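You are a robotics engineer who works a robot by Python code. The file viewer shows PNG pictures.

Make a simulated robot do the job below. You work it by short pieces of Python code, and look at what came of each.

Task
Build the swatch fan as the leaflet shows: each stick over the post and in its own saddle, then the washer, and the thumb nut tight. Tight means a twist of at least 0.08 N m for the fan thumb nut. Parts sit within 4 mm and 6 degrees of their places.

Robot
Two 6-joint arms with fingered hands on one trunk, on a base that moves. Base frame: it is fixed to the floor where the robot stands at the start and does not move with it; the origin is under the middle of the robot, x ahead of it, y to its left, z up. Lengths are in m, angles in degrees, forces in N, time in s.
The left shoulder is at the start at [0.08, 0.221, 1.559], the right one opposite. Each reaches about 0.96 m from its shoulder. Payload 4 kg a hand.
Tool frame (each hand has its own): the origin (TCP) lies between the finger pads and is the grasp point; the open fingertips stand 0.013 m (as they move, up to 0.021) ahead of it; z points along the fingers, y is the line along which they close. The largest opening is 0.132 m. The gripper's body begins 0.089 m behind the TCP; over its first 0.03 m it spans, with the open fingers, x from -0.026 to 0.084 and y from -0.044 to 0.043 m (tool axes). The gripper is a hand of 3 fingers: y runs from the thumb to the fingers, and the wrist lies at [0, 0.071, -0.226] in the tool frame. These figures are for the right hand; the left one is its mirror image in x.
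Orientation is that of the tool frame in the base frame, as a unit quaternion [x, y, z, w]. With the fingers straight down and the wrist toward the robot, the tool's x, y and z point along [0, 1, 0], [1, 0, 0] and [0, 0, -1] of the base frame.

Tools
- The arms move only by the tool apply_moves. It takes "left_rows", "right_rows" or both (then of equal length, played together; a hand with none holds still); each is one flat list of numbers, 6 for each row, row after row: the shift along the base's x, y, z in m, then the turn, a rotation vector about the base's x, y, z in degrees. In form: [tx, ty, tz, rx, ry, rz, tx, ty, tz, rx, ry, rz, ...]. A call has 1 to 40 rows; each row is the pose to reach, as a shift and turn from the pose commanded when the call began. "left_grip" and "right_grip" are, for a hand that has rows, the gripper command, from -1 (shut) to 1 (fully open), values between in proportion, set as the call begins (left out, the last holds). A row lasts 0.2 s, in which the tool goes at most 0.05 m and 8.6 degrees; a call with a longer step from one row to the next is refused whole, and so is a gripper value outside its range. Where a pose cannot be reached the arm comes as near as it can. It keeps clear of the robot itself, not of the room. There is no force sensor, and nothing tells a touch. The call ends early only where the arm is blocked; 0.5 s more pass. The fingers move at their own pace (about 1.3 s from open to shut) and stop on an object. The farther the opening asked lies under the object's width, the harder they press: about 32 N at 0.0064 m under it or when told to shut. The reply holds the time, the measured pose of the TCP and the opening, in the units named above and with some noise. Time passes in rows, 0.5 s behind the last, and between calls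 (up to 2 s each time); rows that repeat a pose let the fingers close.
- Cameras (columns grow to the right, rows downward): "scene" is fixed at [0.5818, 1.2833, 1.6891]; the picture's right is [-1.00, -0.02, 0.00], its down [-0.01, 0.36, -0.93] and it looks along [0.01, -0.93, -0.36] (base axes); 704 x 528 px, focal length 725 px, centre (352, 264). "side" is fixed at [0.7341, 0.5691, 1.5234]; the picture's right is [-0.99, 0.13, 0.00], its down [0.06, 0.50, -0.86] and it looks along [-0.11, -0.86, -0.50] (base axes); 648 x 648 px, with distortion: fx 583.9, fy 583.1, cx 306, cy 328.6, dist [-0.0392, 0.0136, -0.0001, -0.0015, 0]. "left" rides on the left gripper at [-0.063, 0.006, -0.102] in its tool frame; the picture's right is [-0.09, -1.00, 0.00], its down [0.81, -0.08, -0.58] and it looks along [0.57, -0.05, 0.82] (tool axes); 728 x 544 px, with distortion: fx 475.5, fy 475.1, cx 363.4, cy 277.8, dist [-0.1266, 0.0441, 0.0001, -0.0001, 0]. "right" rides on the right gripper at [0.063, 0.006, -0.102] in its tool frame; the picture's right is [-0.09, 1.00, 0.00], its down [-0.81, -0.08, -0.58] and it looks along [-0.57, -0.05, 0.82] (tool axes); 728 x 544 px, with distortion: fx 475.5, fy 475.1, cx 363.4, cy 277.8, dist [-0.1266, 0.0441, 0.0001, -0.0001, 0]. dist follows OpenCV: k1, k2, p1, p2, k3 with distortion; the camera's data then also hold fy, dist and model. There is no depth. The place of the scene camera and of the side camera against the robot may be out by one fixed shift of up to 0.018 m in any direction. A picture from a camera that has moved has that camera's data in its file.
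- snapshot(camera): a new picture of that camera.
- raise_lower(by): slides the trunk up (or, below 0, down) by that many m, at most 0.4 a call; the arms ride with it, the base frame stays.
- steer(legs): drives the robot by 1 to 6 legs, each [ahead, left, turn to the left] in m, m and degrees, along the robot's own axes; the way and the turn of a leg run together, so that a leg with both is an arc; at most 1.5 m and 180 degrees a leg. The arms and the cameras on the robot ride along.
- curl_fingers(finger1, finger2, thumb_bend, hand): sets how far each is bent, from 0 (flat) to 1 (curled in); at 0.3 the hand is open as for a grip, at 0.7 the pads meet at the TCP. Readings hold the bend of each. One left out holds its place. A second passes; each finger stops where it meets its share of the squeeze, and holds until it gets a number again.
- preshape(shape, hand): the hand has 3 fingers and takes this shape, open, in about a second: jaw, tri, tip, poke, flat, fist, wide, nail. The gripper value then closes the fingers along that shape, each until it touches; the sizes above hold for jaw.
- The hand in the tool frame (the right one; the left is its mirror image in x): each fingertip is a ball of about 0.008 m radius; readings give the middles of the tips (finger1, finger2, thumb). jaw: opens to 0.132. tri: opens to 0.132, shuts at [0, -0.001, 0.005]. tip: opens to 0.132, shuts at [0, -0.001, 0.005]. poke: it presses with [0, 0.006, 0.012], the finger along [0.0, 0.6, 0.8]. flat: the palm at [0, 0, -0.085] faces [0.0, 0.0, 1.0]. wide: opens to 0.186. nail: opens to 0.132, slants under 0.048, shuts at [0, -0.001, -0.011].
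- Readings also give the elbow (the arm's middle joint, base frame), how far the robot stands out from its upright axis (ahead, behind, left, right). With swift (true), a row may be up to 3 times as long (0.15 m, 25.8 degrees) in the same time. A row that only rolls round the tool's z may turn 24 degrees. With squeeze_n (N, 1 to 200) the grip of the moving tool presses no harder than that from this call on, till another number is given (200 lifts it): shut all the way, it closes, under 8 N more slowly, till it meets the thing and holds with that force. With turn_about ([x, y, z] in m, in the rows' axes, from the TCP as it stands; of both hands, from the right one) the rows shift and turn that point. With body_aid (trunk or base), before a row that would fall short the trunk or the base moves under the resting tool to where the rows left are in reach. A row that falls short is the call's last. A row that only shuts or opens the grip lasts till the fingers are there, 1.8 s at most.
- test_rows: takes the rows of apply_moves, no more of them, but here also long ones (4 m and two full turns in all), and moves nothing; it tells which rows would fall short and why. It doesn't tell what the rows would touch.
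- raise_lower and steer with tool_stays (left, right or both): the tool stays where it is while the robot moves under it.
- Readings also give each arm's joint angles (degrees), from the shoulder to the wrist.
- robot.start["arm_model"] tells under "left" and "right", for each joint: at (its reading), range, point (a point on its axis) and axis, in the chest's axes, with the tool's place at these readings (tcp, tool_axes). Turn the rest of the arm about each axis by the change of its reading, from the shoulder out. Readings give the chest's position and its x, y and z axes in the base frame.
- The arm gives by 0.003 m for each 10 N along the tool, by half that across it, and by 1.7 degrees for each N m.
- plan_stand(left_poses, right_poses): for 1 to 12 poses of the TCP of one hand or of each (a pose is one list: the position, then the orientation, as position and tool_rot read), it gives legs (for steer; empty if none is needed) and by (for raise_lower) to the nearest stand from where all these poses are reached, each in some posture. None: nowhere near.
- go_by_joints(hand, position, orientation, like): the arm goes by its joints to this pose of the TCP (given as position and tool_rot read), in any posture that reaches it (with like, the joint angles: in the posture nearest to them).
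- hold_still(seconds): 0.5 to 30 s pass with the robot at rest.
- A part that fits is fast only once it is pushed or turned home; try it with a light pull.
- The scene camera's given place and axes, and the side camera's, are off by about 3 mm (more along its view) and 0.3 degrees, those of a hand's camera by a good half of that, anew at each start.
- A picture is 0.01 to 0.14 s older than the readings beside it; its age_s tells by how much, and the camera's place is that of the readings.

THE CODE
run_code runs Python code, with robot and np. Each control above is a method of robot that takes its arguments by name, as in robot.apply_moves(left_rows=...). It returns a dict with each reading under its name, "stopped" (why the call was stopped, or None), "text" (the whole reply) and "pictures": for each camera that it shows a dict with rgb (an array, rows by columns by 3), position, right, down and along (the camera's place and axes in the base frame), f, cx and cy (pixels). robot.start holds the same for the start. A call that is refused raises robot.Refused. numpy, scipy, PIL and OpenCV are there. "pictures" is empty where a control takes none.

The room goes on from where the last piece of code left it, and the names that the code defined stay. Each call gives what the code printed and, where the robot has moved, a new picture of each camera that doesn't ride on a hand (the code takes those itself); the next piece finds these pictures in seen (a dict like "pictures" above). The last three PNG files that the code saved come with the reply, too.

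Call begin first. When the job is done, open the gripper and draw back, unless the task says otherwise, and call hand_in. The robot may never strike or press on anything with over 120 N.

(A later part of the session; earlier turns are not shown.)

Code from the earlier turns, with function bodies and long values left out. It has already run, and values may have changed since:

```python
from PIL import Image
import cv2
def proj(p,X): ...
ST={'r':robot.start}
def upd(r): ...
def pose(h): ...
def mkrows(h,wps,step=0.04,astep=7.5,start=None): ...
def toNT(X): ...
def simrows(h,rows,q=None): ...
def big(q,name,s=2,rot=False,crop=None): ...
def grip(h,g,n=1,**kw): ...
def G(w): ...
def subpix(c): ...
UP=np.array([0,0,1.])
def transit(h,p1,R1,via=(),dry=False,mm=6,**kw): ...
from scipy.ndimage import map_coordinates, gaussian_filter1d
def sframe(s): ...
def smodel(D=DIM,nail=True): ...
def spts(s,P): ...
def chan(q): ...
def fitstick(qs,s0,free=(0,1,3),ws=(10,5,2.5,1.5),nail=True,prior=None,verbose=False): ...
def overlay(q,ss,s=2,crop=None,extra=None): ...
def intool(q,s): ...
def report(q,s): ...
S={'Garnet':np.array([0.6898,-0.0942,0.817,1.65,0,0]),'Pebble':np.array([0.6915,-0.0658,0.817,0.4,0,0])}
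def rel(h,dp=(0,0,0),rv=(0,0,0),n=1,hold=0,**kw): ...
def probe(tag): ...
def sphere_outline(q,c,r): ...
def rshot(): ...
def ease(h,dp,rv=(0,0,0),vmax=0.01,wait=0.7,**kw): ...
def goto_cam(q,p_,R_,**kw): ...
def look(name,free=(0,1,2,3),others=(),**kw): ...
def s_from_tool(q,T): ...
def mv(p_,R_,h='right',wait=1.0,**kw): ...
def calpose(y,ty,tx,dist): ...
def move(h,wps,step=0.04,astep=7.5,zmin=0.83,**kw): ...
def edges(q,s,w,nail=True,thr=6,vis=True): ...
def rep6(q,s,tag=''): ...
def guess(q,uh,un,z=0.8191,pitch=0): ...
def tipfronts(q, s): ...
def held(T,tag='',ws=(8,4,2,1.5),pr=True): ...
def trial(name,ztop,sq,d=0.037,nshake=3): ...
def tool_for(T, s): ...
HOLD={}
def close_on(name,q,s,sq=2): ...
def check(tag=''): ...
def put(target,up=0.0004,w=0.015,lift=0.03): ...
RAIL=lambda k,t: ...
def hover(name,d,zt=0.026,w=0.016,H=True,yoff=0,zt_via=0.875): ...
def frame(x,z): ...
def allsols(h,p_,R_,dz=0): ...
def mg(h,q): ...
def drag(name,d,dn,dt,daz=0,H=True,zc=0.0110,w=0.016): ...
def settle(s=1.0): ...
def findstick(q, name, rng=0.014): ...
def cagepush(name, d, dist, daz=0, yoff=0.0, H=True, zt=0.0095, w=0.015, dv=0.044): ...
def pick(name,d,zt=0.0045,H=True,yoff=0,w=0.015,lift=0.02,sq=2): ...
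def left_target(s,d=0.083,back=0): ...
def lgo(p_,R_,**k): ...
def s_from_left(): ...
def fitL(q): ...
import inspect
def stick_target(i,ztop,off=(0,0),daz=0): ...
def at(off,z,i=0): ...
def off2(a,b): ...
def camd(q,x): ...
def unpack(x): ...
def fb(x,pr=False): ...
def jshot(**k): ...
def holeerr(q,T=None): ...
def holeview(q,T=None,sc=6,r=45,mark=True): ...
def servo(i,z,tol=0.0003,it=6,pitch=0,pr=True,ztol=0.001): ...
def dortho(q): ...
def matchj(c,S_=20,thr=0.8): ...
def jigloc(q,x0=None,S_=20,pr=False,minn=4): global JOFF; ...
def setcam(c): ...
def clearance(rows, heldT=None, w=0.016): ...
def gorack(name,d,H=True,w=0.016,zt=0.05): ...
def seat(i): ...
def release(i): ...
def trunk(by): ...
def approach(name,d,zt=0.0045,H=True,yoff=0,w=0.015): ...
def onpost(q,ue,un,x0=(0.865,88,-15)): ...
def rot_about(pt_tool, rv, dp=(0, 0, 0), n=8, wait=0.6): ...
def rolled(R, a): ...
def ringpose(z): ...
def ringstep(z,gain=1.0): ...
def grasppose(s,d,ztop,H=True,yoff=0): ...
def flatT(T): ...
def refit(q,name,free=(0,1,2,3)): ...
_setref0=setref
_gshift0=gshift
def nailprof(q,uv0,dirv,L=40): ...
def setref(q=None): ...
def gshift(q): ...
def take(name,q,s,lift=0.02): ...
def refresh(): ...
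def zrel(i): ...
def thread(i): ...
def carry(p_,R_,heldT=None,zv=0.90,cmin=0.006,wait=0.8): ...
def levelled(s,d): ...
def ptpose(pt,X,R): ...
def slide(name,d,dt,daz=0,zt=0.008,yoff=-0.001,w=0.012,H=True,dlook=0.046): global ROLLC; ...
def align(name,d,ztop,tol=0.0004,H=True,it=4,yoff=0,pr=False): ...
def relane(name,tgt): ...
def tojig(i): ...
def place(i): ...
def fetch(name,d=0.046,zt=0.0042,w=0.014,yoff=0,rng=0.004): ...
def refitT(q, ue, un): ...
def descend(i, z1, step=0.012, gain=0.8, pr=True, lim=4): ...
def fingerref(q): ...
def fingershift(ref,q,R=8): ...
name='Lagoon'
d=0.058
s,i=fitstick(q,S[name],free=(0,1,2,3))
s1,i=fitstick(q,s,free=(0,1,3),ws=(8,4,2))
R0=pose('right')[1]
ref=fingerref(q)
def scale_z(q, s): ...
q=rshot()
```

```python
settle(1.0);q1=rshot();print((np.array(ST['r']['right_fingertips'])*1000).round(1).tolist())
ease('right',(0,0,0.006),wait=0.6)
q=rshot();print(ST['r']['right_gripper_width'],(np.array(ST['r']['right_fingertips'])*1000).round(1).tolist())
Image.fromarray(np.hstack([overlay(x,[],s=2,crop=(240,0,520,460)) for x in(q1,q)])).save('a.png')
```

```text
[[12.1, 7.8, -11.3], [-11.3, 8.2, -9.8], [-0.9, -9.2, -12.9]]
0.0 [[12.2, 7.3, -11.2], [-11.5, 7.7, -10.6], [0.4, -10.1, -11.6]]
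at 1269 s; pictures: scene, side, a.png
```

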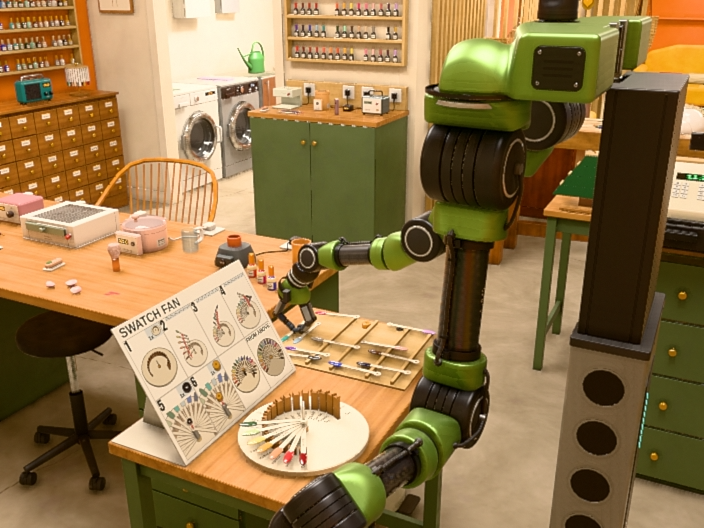

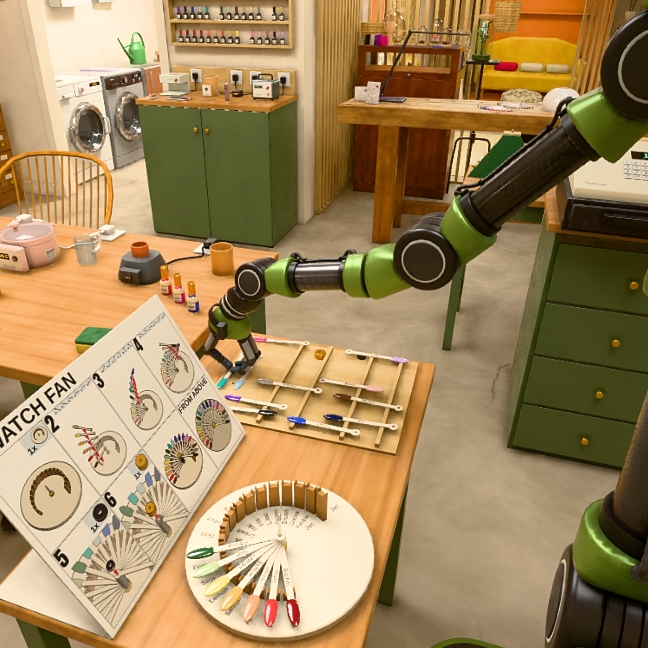

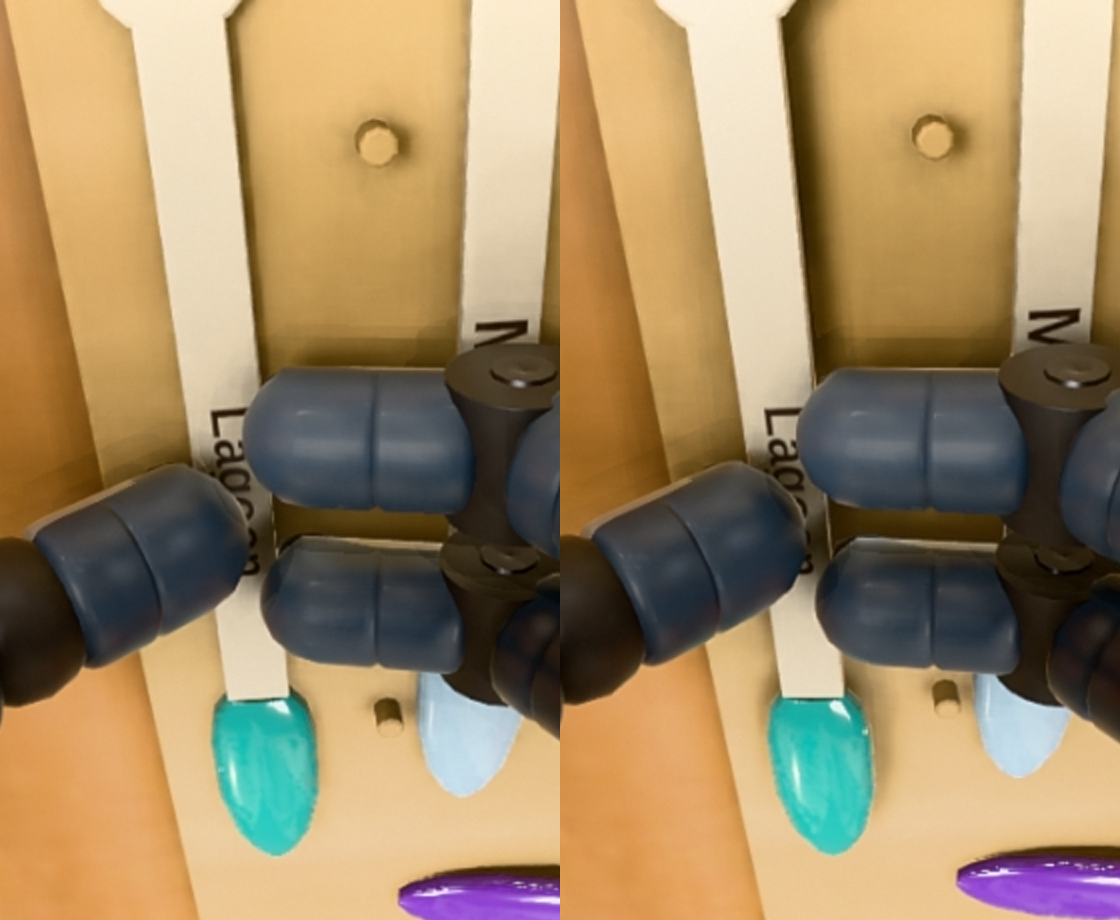

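```python
ease('right',(0,0,0.022),vmax=0.005,wait=0.6)
q=rshot();T=(np.array([0.0585,-0.0017,-0.003]),np.array([-1.,0,0]),np.array([0,0,-1.]))
s0=s_from_tool(q,T);s,i=fitstick(q,s0,free=(0,1,3),ws=(8,4,2));print(s,i);report(q,s)
HOLD.clear();HOLD.update(name='Lagoon',T=intool(q,s));setref(q)
im1=overlay(q,[s],s=1.0)
tgt=np.array([0.7245,-0.160,0.8185,181.0,0,0])
p_,R_=tool_for(HOLD['T'],tgt);p1=p_+UP*0.018;p0,R0=pose('right');print(toNT(p0),toNT(p1))
rows=mkrows('right',[(p1,R_)],0.01,4,start=(p0,R0));print(clearance(rows,HOLD['T'],w=0),simrows('right',rows)[0])
Image.fromarray(im1).save('a.png')
```

```text
[ 0.8881 -0.1482  0.8334 91.1834 -0.1827  0.0859] {'n': [0, 0, 48, 10], 'med': [None, None, 0.38, -0.0], 'mad': 0.34}
hole in tool mm [58.9 -1.5 -3. ] mid y,z [-1.73 -3.  ] yaw -0.21 pitch 0.0
[ 0.8844 -0.0885  0.8305] [ 0.6656 -0.1628  0.8335]
(-0.0104, 0) 5.041426267542576
at 1271 s; pictures: scene, side, a.png
```

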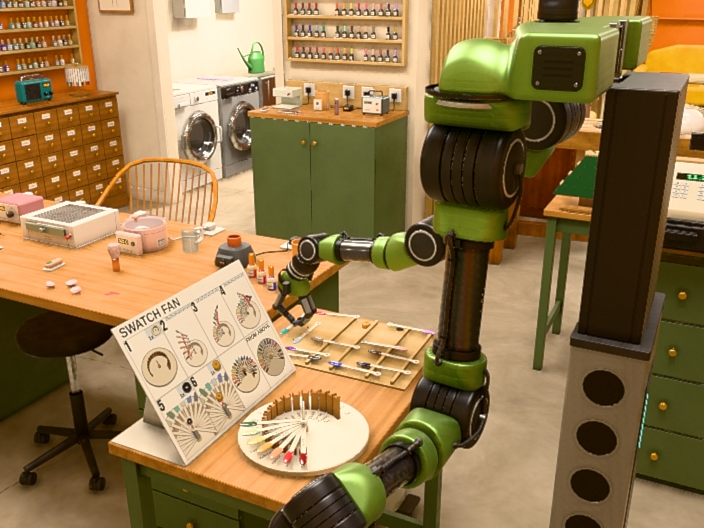

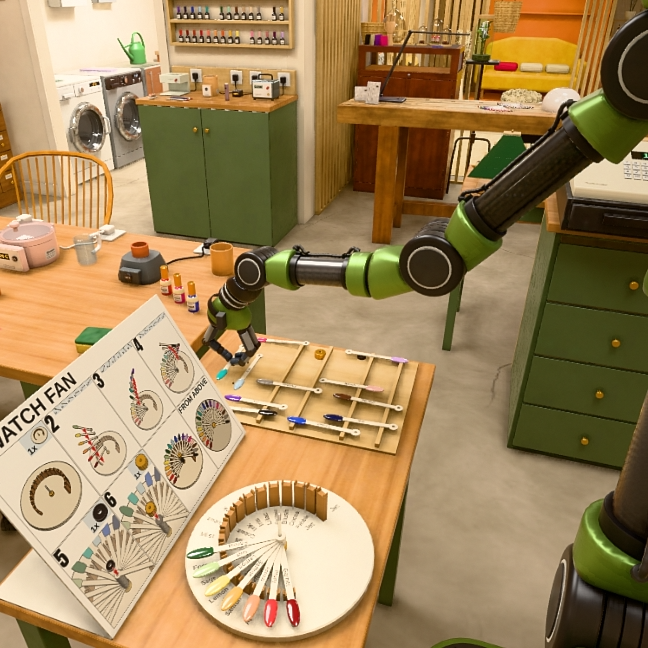

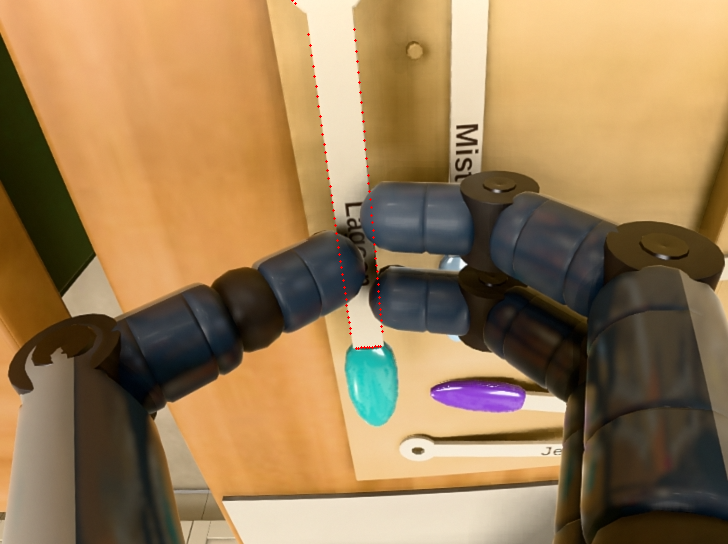

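```python
ease('right',(0,0,0.005),wait=0)
goto_cam(rshot(),p_+UP*0.022,R_,vmax=0.01)
q=rshot();print(gshift(q))
Image.fromarray(overlay(q,[tgt],s=1.5)).save('a.png')
```

```text
[-1.0017  9.25    0.8805]
at 1281 s; pictures: scene, side, a.png
```

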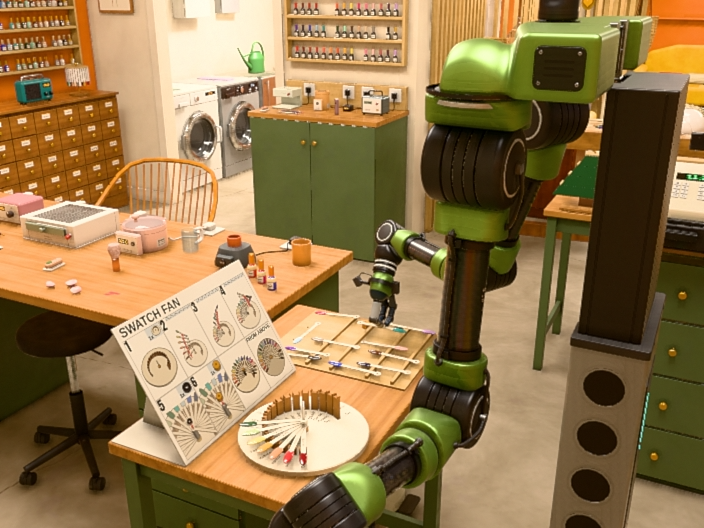

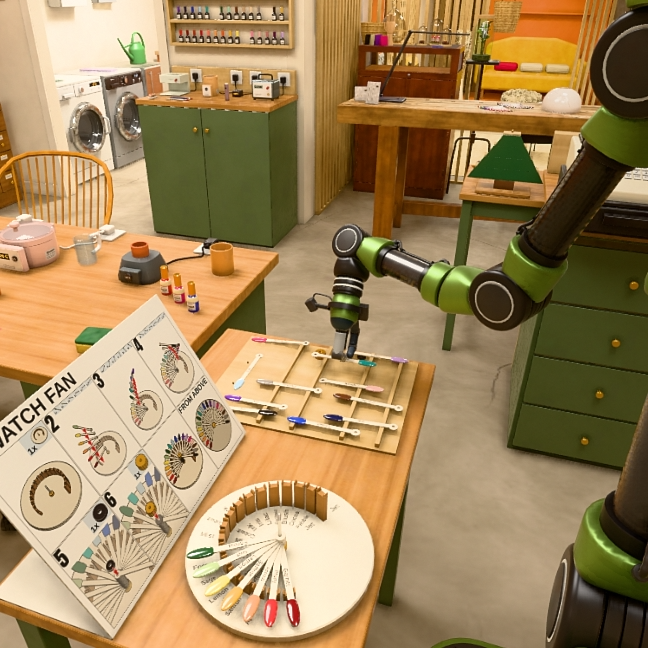

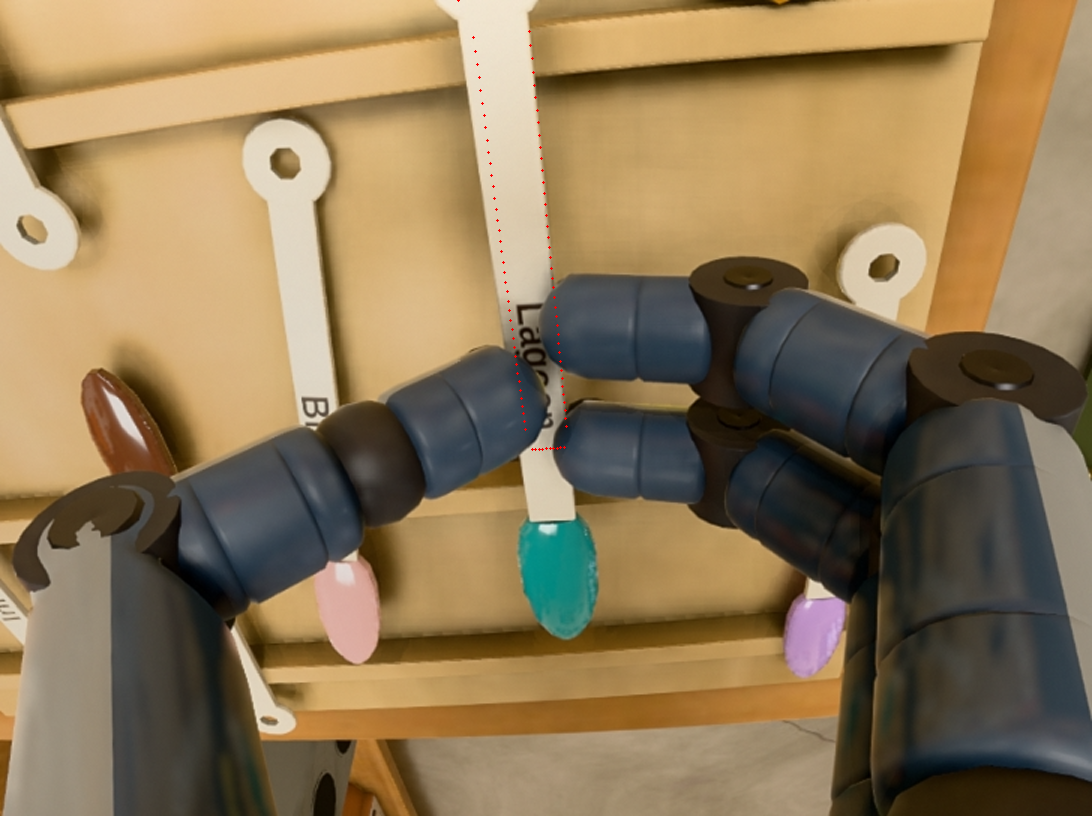

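```python
goto_cam(rshot(),p_+UP*0.004,R_);goto_cam(rshot(),p_+UP*0.0008,R_)
q1=rshot();print(toNT(q1['tp']))
grip('right',G(0.016),n=3);settle(0.3);ease('right',(0,0,0.03),wait=0.3)
S['Lagoon']=tgt.copy();HOLD.clear()
goto_cam(rshot(),*grasppose(tgt,0.046,0.035))
q=rshot();s,i=findstick(q,'Lagoon',0.004);print(s,i)
im1=overlay(q,[s],s=1.0)
grip('right',G(0.014),n=1)
p_,R_=grasppose(S['Mist'],0.046,0.05);carry(p_,R_,zv=0.87)
q=rshot();s,i=findstick(q,'Mist',0.004);print(s,i)
Image.fromarray(np.hstack([im1,overlay(q,[s],s=1.0)])).save('a.png')
```

```text
[ 0.6673 -0.1635  0.8149]
[  0.7253  -0.1608   0.8193 181.193    0.       0.    ] {'n': [26, 32, 78, 10], 'med': [-0.53, 0.12, -0.06, 0.15], 'mad': 0.15}
carry z 0.870 turn -90 tilt 0 clear (0.0288, 0) margin 1.4
[ 0.8568 -0.1609  0.8086 90.6013  0.0283  0.    ] {'n': [22, 32, 78, 8], 'med': [-0.31, 0.27, 0.02, 0.09], 'mad': 0.13}
at 1296 s; pictures: scene, side, a.png
```

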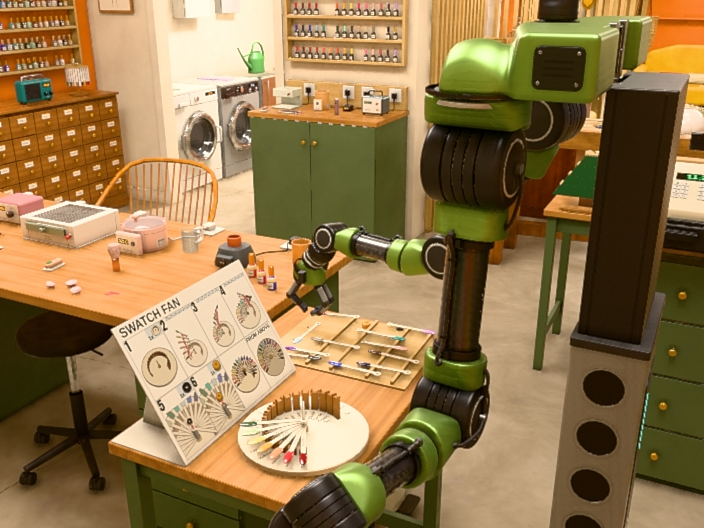

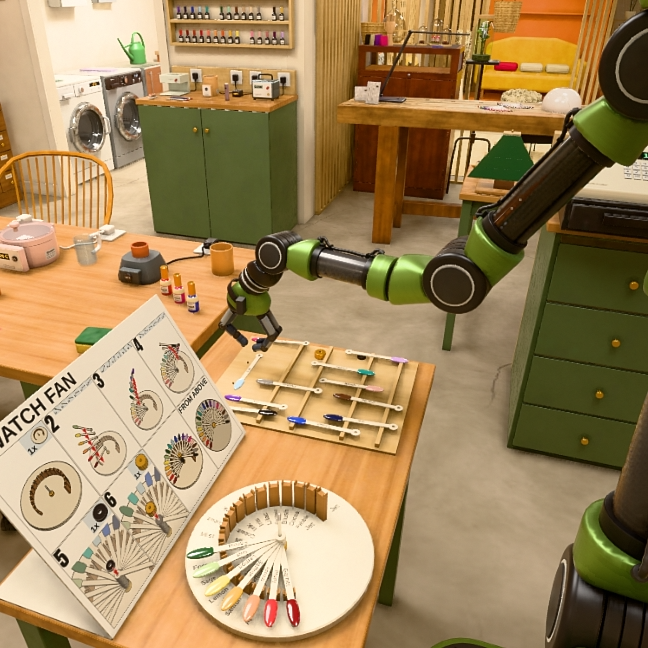

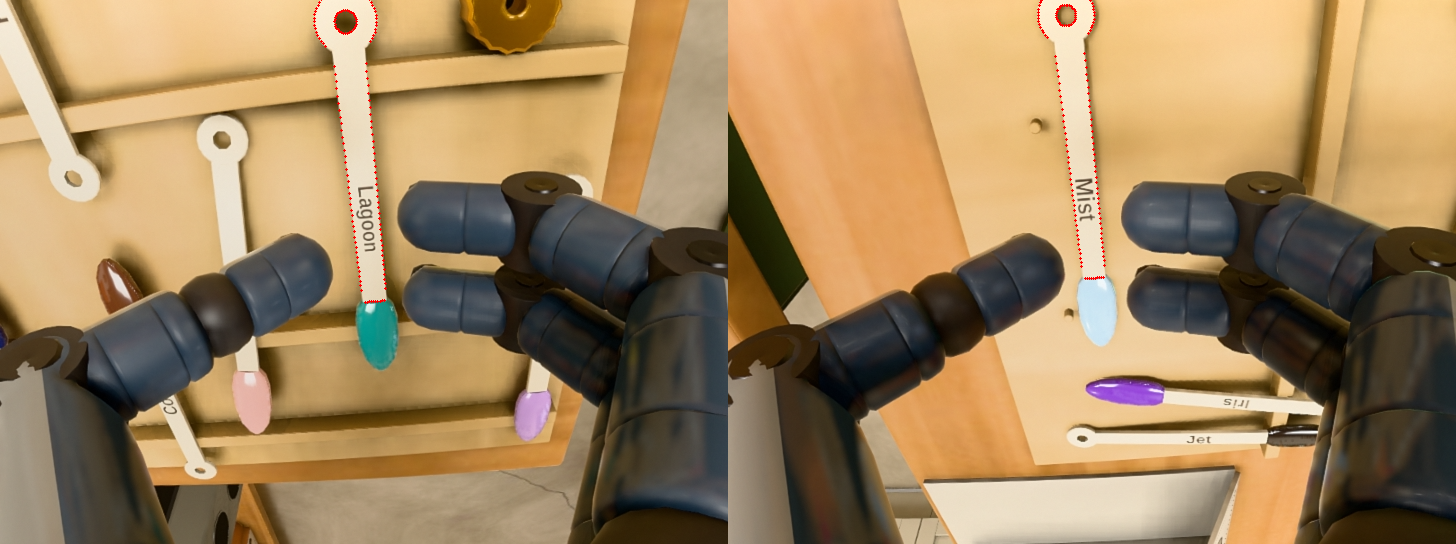

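```python
def touchdown(name,nmax=8,step=0.0009):
    q=rshot();ref=fingerref(q);last=None
    for k in range(nmax):
        ease('right',(0,0,-step),wait=0.4);q=rshot();f=fingershift(ref,q)
        row=None
        if name:
            u=edges(q,s_from_tool(q,TT),12);m=(u[3]==3);row=np.round(np.median(u[0][m][:,1]),2)
        print('  ',k,'tcp z %.4f'%q['tp'][2],f.round(2).tolist(),'nail row',row)
        if np.abs(f).max()>0.55: return q
    raise RuntimeError('no touch')
def flatapproach(name,d=0.058,yoff=-0.001):
    global TT
    goto_cam(rshot(),*grasppose(S[name],0.046,0.020));q=rshot();s,i=refit(q,name)
    goto_cam(q,*grasppose(s,0.046,0.008));q=rshot();s,i=fitstick(q,S[name],free=(0,1,2,3));report(q,s);S[name]=s;print(s,i)
    goto_cam(q,*grasppose(s,d,0.0012,True,yoff));q=rshot();s1,i=fitstick(q,s,free=(0,1,3),ws=(8,4,2));report(q,s1)
    TT=intool(q,s1);TT=(TT[0]-[0,0,0.002],TT[1],TT[2])
    return touchdown(name)
q=flatapproach('Mist')
ease('right',(0,0,-0.001),wait=0.3)
grip('right',-1,squeeze_n=4);settle(1.0)
q1=rshot();print((np.array(ST['r']['right_fingertips'])*1000).round(1).tolist())
ease('right',(0,0,0.007),wait=0.6)
q=rshot();print((np.array(ST['r']['right_fingertips'])*1000).round(1).tolist())
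Image.fromarray(np.hstack([overlay(x,[],s=2,crop=(240,0,520,460)) for x in(q1,q)])).save('a.png')
```

```text
hole in tool mm [45.8 -0.1  8.2] mid y,z [0.07 8.1 ] yaw 0.16 pitch 0.07
[ 0.8565 -0.1604  0.8084 90.6082  0.0283  0.    ] {'n': [30, 32, 78, 9], 'med': [-0.64, 0.47, 0.04, 0.19], 'mad': 0.18}
hole in tool mm [59.6 -1.7 -0.8] mid y,z [-1.56 -0.37] yaw 0.1 pitch -0.37
   0 tcp z 0.8085 [[-0.02, 0.01], [-0.0, 0.03], [-0.03, -0.01]] nail row 340.25
   1 tcp z 0.8087 [[-0.01, -0.01], [0.01, 0.02], [-0.02, 0.03]] nail row 342.18
   2 tcp z 0.8078 [[-0.01, -0.0], [0.01, 0.04], [-0.02, 0.04]] nail row 343.95
   3 tcp z 0.8053 [[-0.01, 0.02], [0.06, 0.04], [-0.04, 0.06]] nail row 348.3
   4 tcp z 0.8048 [[0.0, 0.01], [0.1, 0.02], [0.58, 0.09]] nail row 349.31
[[12.2, 8.7, -10.0], [-11.6, 8.8, -10.0], [0.3, -8.7, -12.1]]
[[12.3, 7.8, -10.6], [-12.3, 8.2, -9.9], [-0.9, -9.1, -12.4]]
at 1313 s; pictures: scene, side, a.png
```

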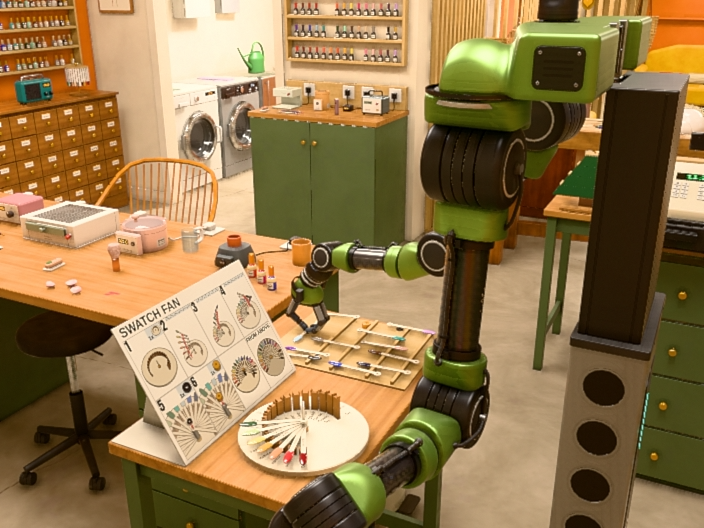

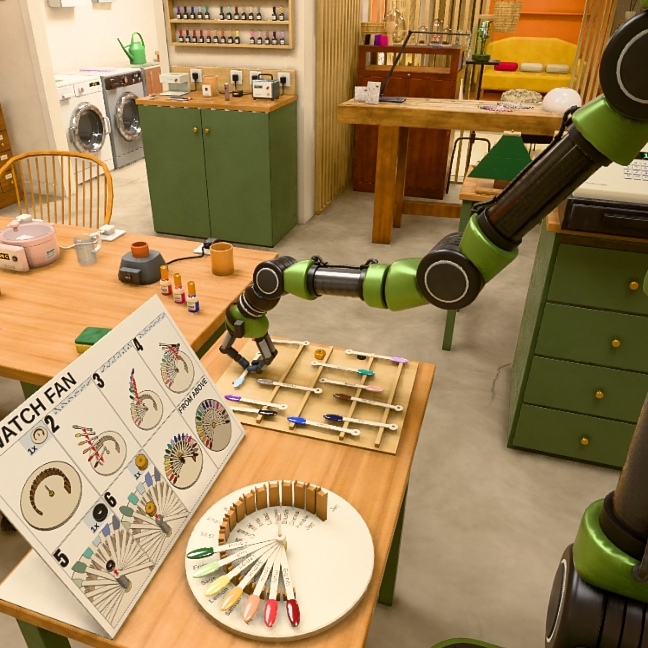

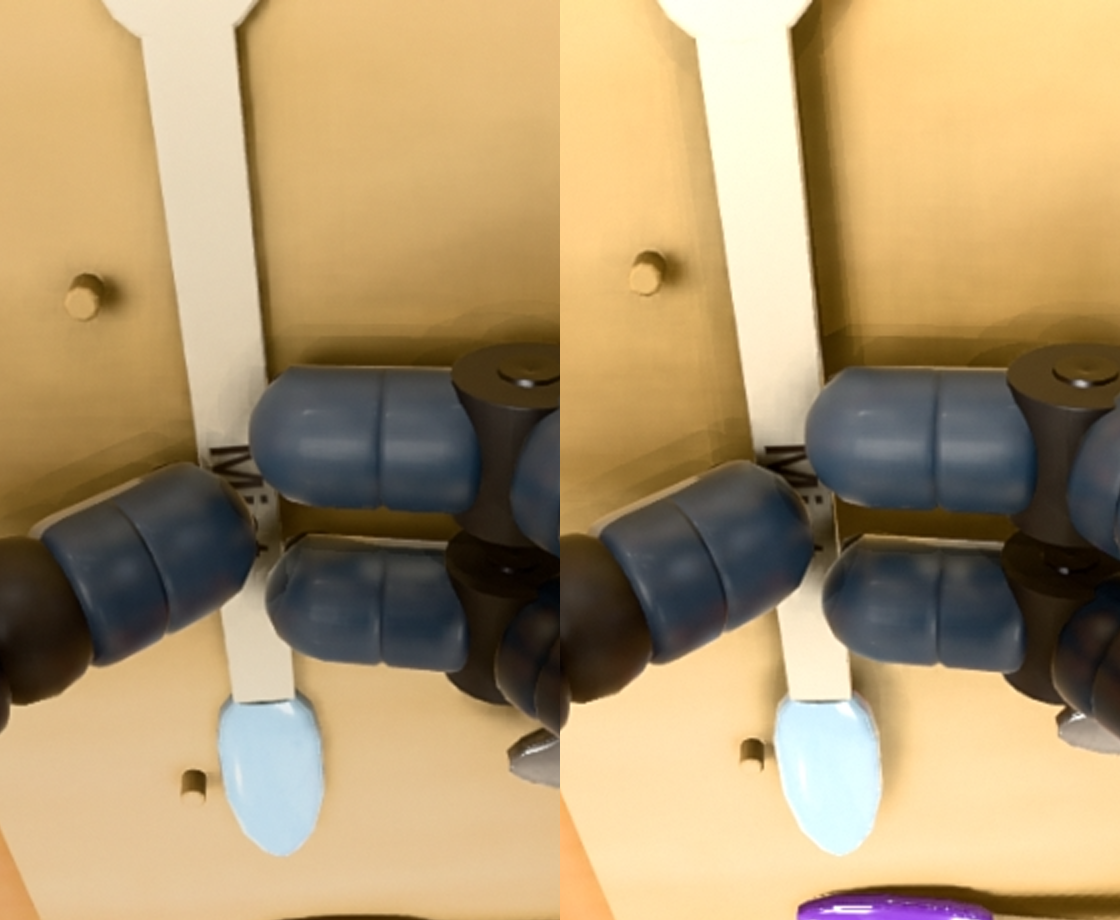

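```python
ease('right',(0,0,0.026),vmax=0.005,wait=0.6)
q=rshot();T=(np.array([0.0578,-0.001,-0.003]),np.array([-1.,0,0]),np.array([0,0,-1.]))
s0=s_from_tool(q,T);s,i=fitstick(q,s0,free=(0,1,3),ws=(8,4,2));print(s,i);report(q,s)
HOLD.clear();HOLD.update(name='Mist',T=intool(q,s));setref(q)
print(RAIL(3,-0.113),RAIL(4,-0.113))
tgt=np.array([RAIL(4,-0.113)+0.020,-0.113,0.8185,181.0,0,0])
p_,R_=tool_for(HOLD['T'],tgt);p1=p_+UP*0.022;p0,R0=pose('right');print(toNT(p0),toNT(p1))
rows=mkrows('right',[(p1,R_)],0.01,4,start=(p0,R0));m=simrows('right',rows)[0];print(m);assert m>1
goto_cam(rshot(),p1,R_,vmax=0.01)
q=rshot();print(gshift(q))
Image.fromarray(overlay(q,[tgt],s=1.5)).save('a.png')
```

```text
[ 0.8562 -0.1604  0.8395 90.0797  0.3954  0.0032] {'n': [2, 0, 47, 10], 'med': [0.18, None, 0.24, -0.1], 'mad': 0.24}
hole in tool mm [57.5 -0.7 -3. ] mid y,z [-1.08 -3.  ] yaw -0.37 pitch 0.0
0.7098909999999999 0.7733909999999999
[ 0.8546 -0.1017  0.8353] [ 0.7359 -0.1151  0.8375]
12.24289508524231
[-0.0709 -1.      0.9582]
at 1323 s; pictures: scene, side, a.png
```

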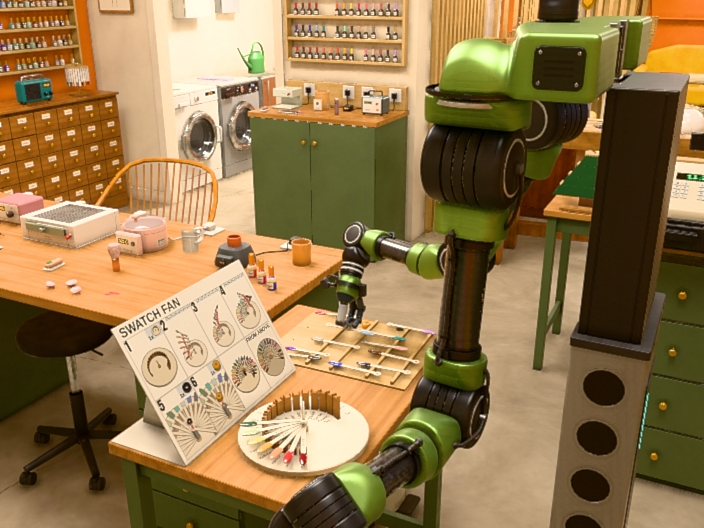

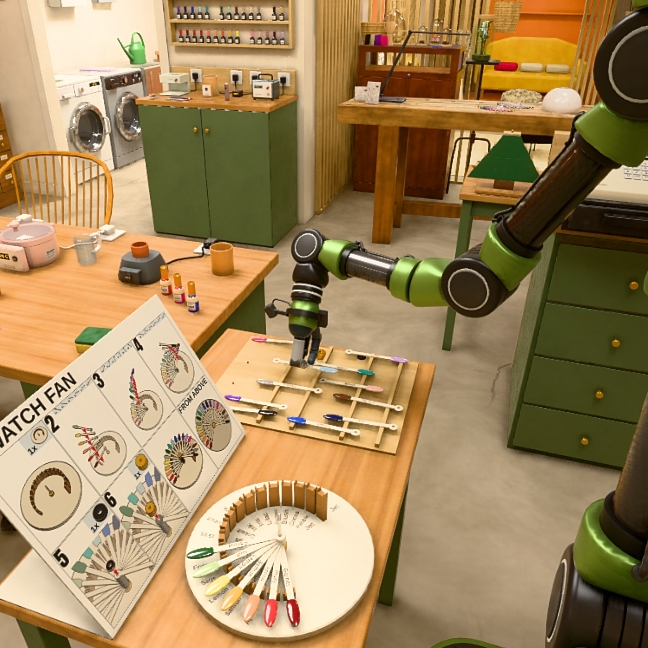

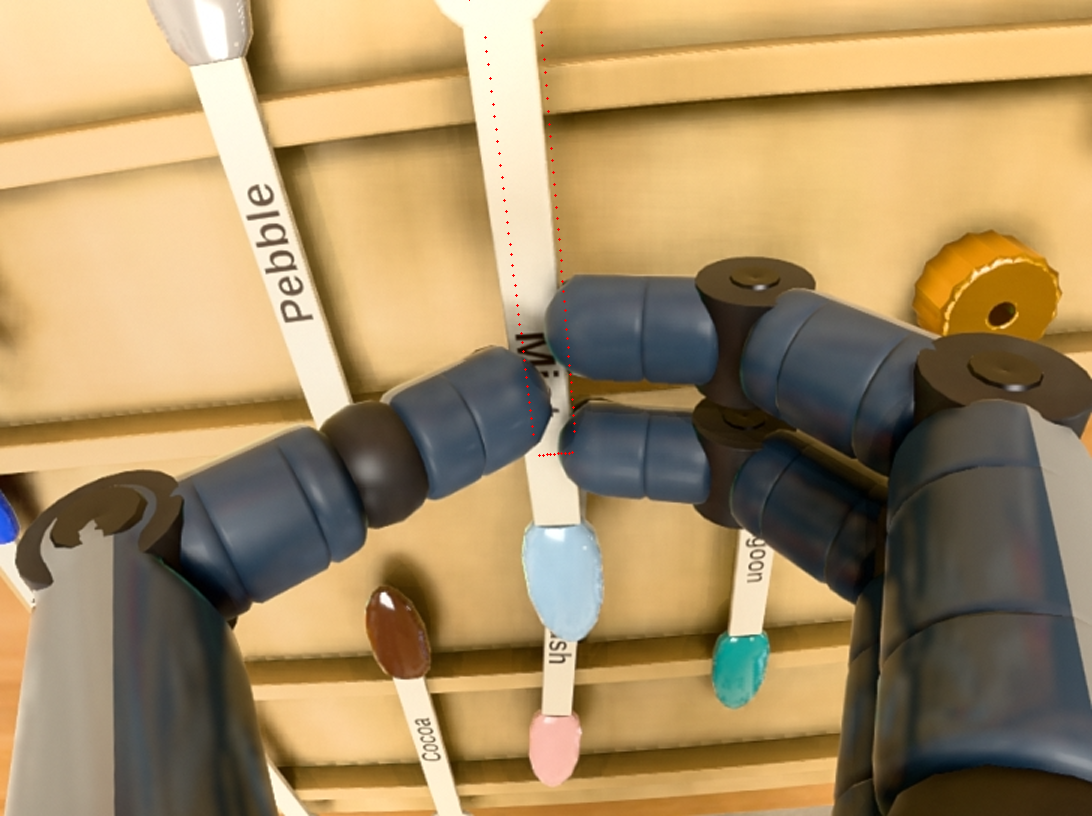

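```python
goto_cam(rshot(),p_+UP*0.004,R_);goto_cam(rshot(),p_+UP*0.0008,R_)
grip('right',G(0.016),n=3);settle(0.3);ease('right',(0,0,0.04),wait=0.3)
S['Mist']=tgt.copy();HOLD.clear()
goto_cam(rshot(),*grasppose(tgt,0.046,0.05))
q=rshot();s,i=findstick(q,'Mist',0.004);print(s,i)
im1=overlay(q,[s],s=1.0)
upd(robot.preshape(shape='jaw',hand='right'));grip('right',G(0.014),n=1,squeeze_n=2);settle(0.5)
print((np.array(ST['r']['right_fingertips'])*1000).round(1).tolist())
ROLLC=3.5
trunk(0.08)
fetch('Lagoon')
Image.fromarray(im1).save('a.png')
```

```text
[  0.794   -0.1124   0.8194 181.4816   0.       0.    ] {'n': [20, 25, 78, 9], 'med': [-0.58, 0.08, -0.12, 0.19], 'mad': 0.17}
[[12.6, 15.2, 4.6], [-12.4, 15.1, 5.1], [-0.1, -16.5, 3.9]]
chest [0.1772 0.2193 1.5213] [ 0.7474 -0.1137  0.8668] [ 20.1  25.8   0.   52.8  36.6 -94.3  66. ]
carry z 0.900 turn 0 tilt 0 clear (0.0421, 6) margin 9.2
[  0.7243  -0.1594   0.819  181.0977   0.       0.    ] {'n': [20, 25, 78, 10], 'med': [-0.38, 0.11, -0.08, 0.12], 'mad': 0.12}
hole in tool mm [45.9 -0.9 17.9] mid y,z [-1.01 17.87] yaw -0.14 pitch 0.09
aligned [  0.7266  -0.1604   0.8185 181.1146   0.    ] hole in tool mm [46.4 -0.   4.1] mid y,z [0.24 4.34] yaw 0.35 pitch -0.24
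closed mad0.18 t 1352.1 w 0.0083 hole [46.3 -1.1  2.4] mid [-0.1  3.1] yaw 1.2 pitch -0.9 roll -3.2 [ 11.   10.9 -12.9]
hole in tool mm [46.1 -1.2  3.4] mid y,z [-0.18  3.63] yaw 1.23 pitch -0.29
now    mad0.18 t 1355.7 w 0.0083 hole [46.3 -1.1  2.3] mid [-0.1  3.1] yaw 1.2 pitch -0.9 roll -3.0 [ 11.   10.9 -12.9]
hole in tool mm [46.2 -1.2  3.3] mid y,z [-0.19  3.59] yaw 1.22 pitch -0.34
at 1356 s; pictures: scene, side, c.png, a.png
```

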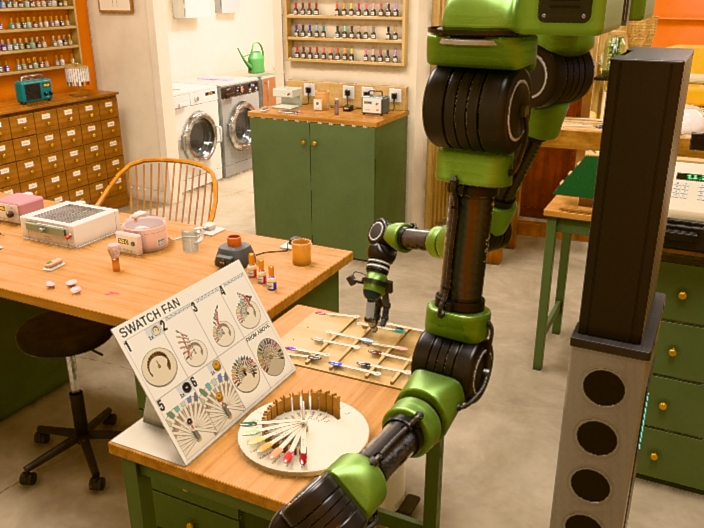

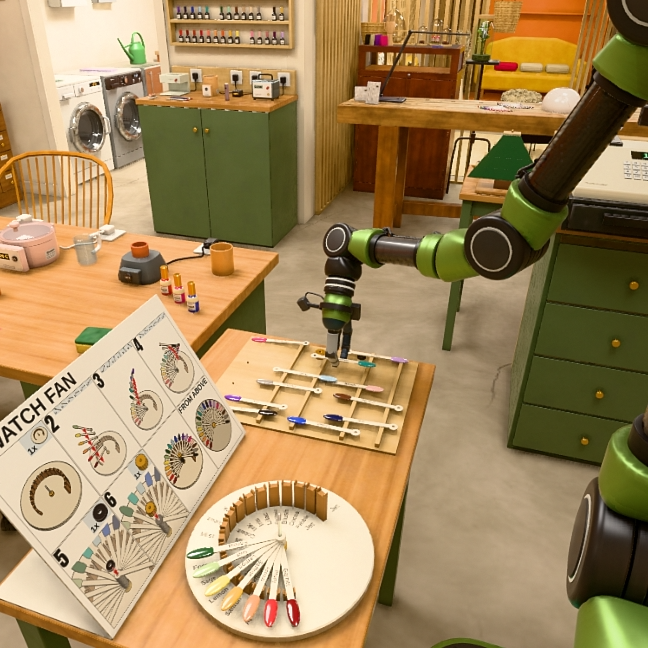

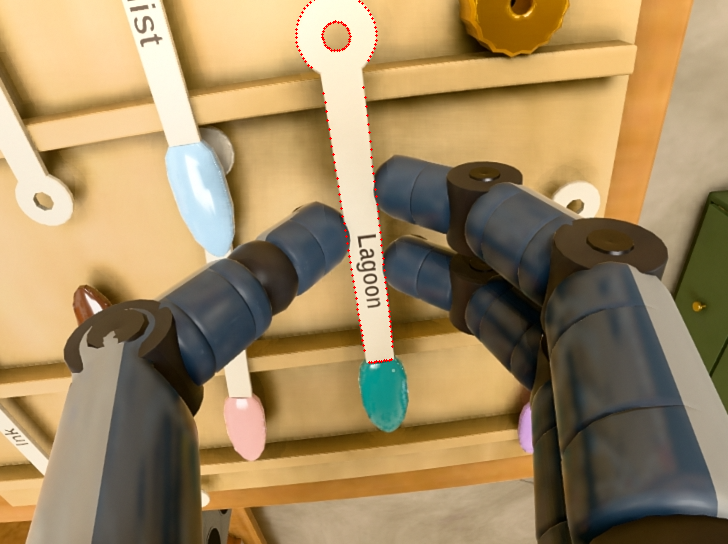

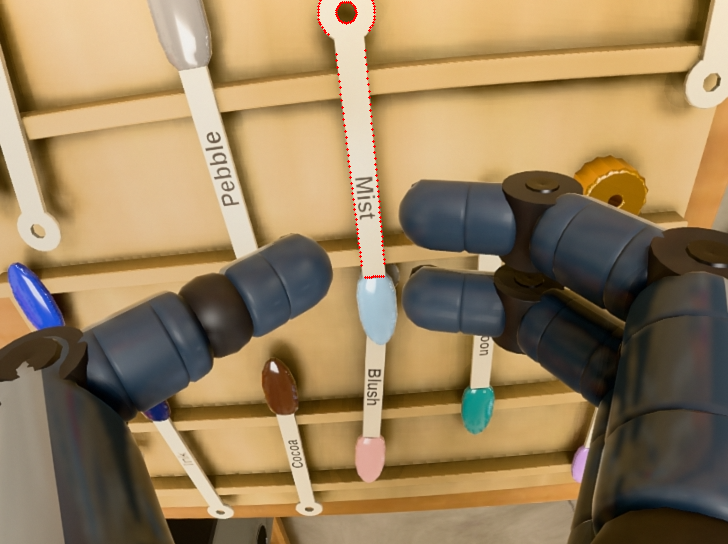

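```python
exec(inspect.getsource(clearance).replace('0.09,0.121','0.09,0.131'))
def nailcols(q,uv0,dirv,L):
    ts=np.arange(-L,L+0.01,0.25);nn=np.array([dirv[1],-dirv[0]]);out=[]
    for o in(-9,-7,-4,0,4,7,9):
        pts=uv0+nn*o+dirv*ts[:,None]
        out.append(np.log(np.stack([map_coordinates(q['rgb'][...,c].astype(np.float32),[pts[:,1],pts[:,0]],order=1,mode='nearest') for c in range(3)],1).min(1)+10))
    return np.array(out)
def nailedge(q,u0,dv,L=16):
    # first clear drop of the darkest channel, coming from the white handle
    C_=nailcols(q,u0,dv,L);ts=np.arange(-L,L+0.01,0.25);g=-gaussian_filter1d(C_,2.5,axis=1,order=1);r=[]
    for row in g:
        pk=[k for k in range(2,len(row)-2) if row[k]>=row[k-1] and row[k]>row[k+1] and row[k]>max(0.006,0.3*row.max())]
        if pk: r.append(ts[pk[0]])
    r=np.array(r);m=np.median(r) if len(r) else 99.;return m,(np.abs(r-m)<1.3).sum()/7
def setref(q=None):
    q=q or rshot();_setref0(q);s=s_from_tool(q,HOLD['T'])
    u=proj(q,spts(s,np.array([[0.0926,0],[0.0936,0]])));dv=(u[1]-u[0])/np.linalg.norm(u[1]-u[0])
    HOLD['np']=(u[0],dv,nailedge(q,u[0],dv)[0])
def gshift(q):
    g=_gshift0(q);u0,dv,m0=HOLD['np'];m,c=nailedge(q,u0,dv);return np.array([g[0],m-m0,c])
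setref();print(HOLD['np'],gshift(rshot()))
def thread(i):
    q,ims=descend(i,0.881,step=0.011,gain=0.6,lim=4)
    if zrel(i)<0.880: q,ims2=descend(i,zrel(i),step=0.009,gain=0.7,lim=5);ims=ims+ims2[1:]
    return q,ims
q=place(7)
```

```text
(array([379.8776, 360.745 ]), array([0.1331, 0.9911]), np.float64(0.5)) [0.0024 0.     1.    ]
carry z 0.920 turn 198 tilt 30 clear (0.0077, 41) margin 6.1
grip shift [ -0.12 -10.     1.  ]
Traceback (most recent call last):
  File "code175", line 26, in <module>
    q=place(7)
  File "code157", line 8, in place
    q=tojig(i);q,ims=thread(i);g=gshift(q)
  File "code157", line 5, in tojig
    if np.abs(g[:2]).max()>2.5: big(q,'err.png',1.5);raise RuntimeError('moved in grip')
                                                     ^^^^^^^^^^^^^^^^^^^^^^^^^^^^^^^^^^^
RuntimeError: moved in grip
at 1364 s; pictures: scene, side, err.png
```

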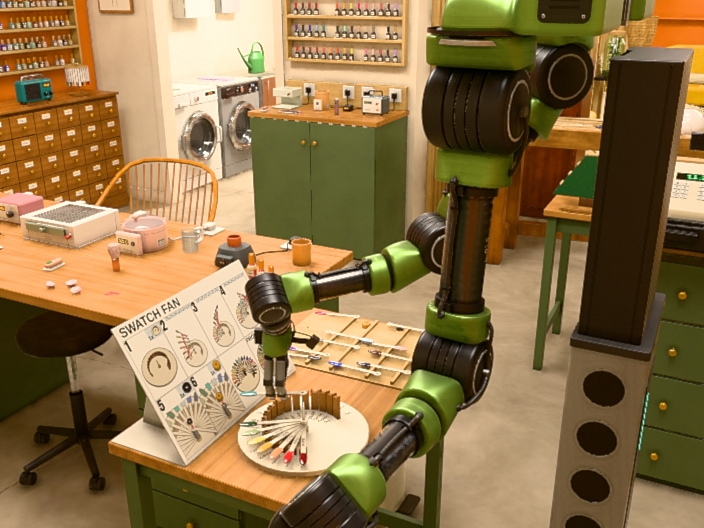

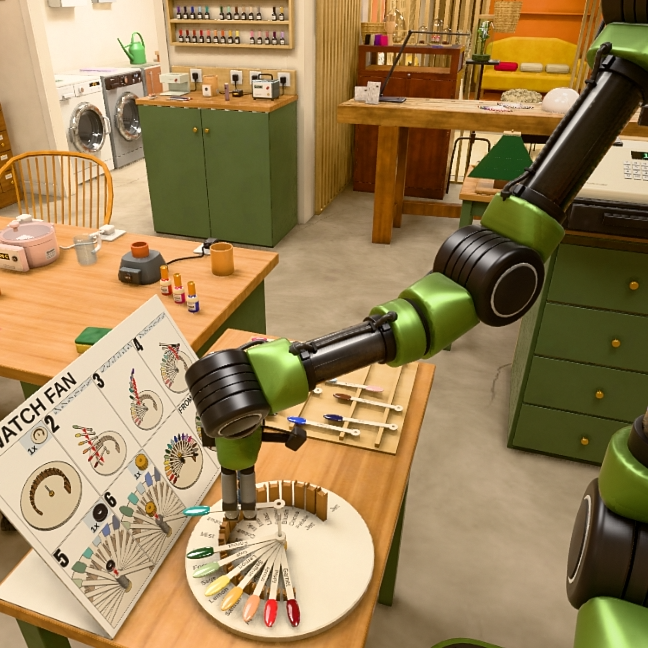

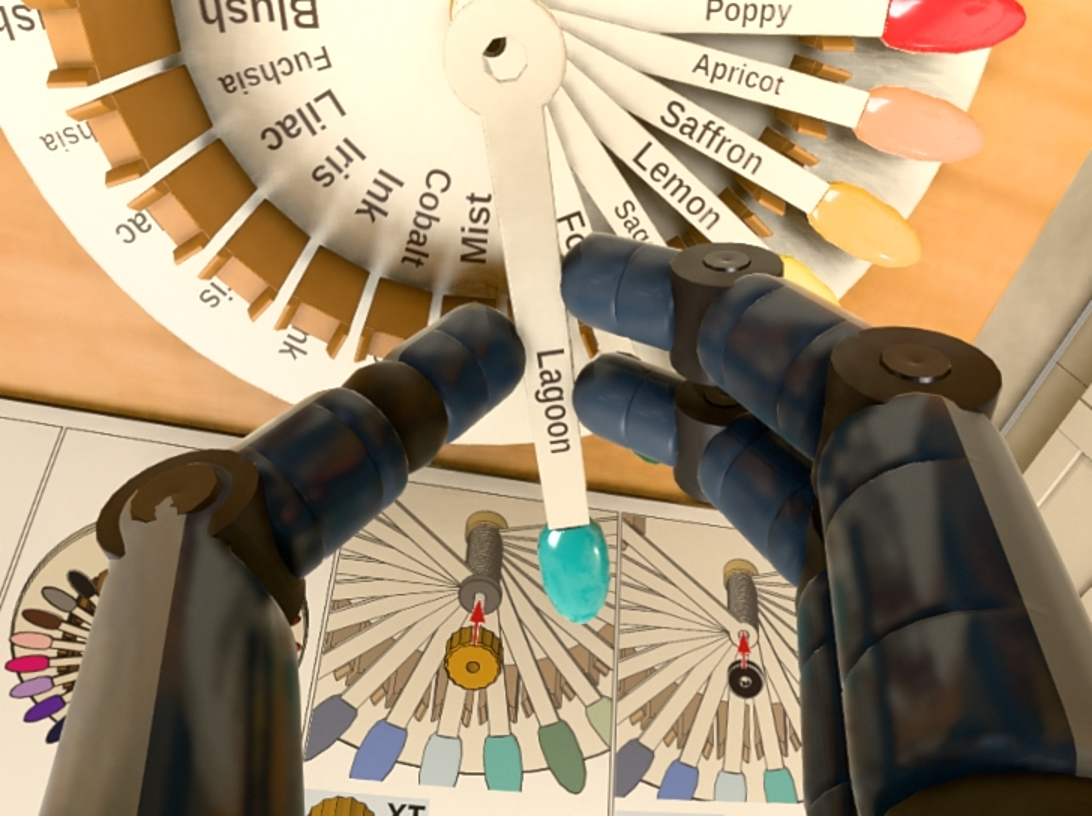

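```python
q=jshot(pr=True);print(ST['r']['right_gripper_width'],(np.array(ST['r']['right_fingertips'])*1000).round(1).tolist())
settle(2.0);q=jshot();print(gshift(q))
Image.fromarray(np.hstack([holeview(q,sc=6),holeview(q,sc=6,mark=False)])).save('a.png')
u=proj(q,sframe(s_from_tool(q,HOLD['T']))[0])[0];print(u)
```

```text
jig n 15 e 0.08 [-3.   1.5  0.6] [ 0.12 -0.26  0.08]
0.008 [[11.8, 11.0, 5.4], [-12.4, 10.9, 5.0], [-0.5, -12.9, 4.3]]
[ -0.1174 -10.       1.    ]
[335.9275  36.1265]
at 1366 s; pictures: scene, side, a.png
```

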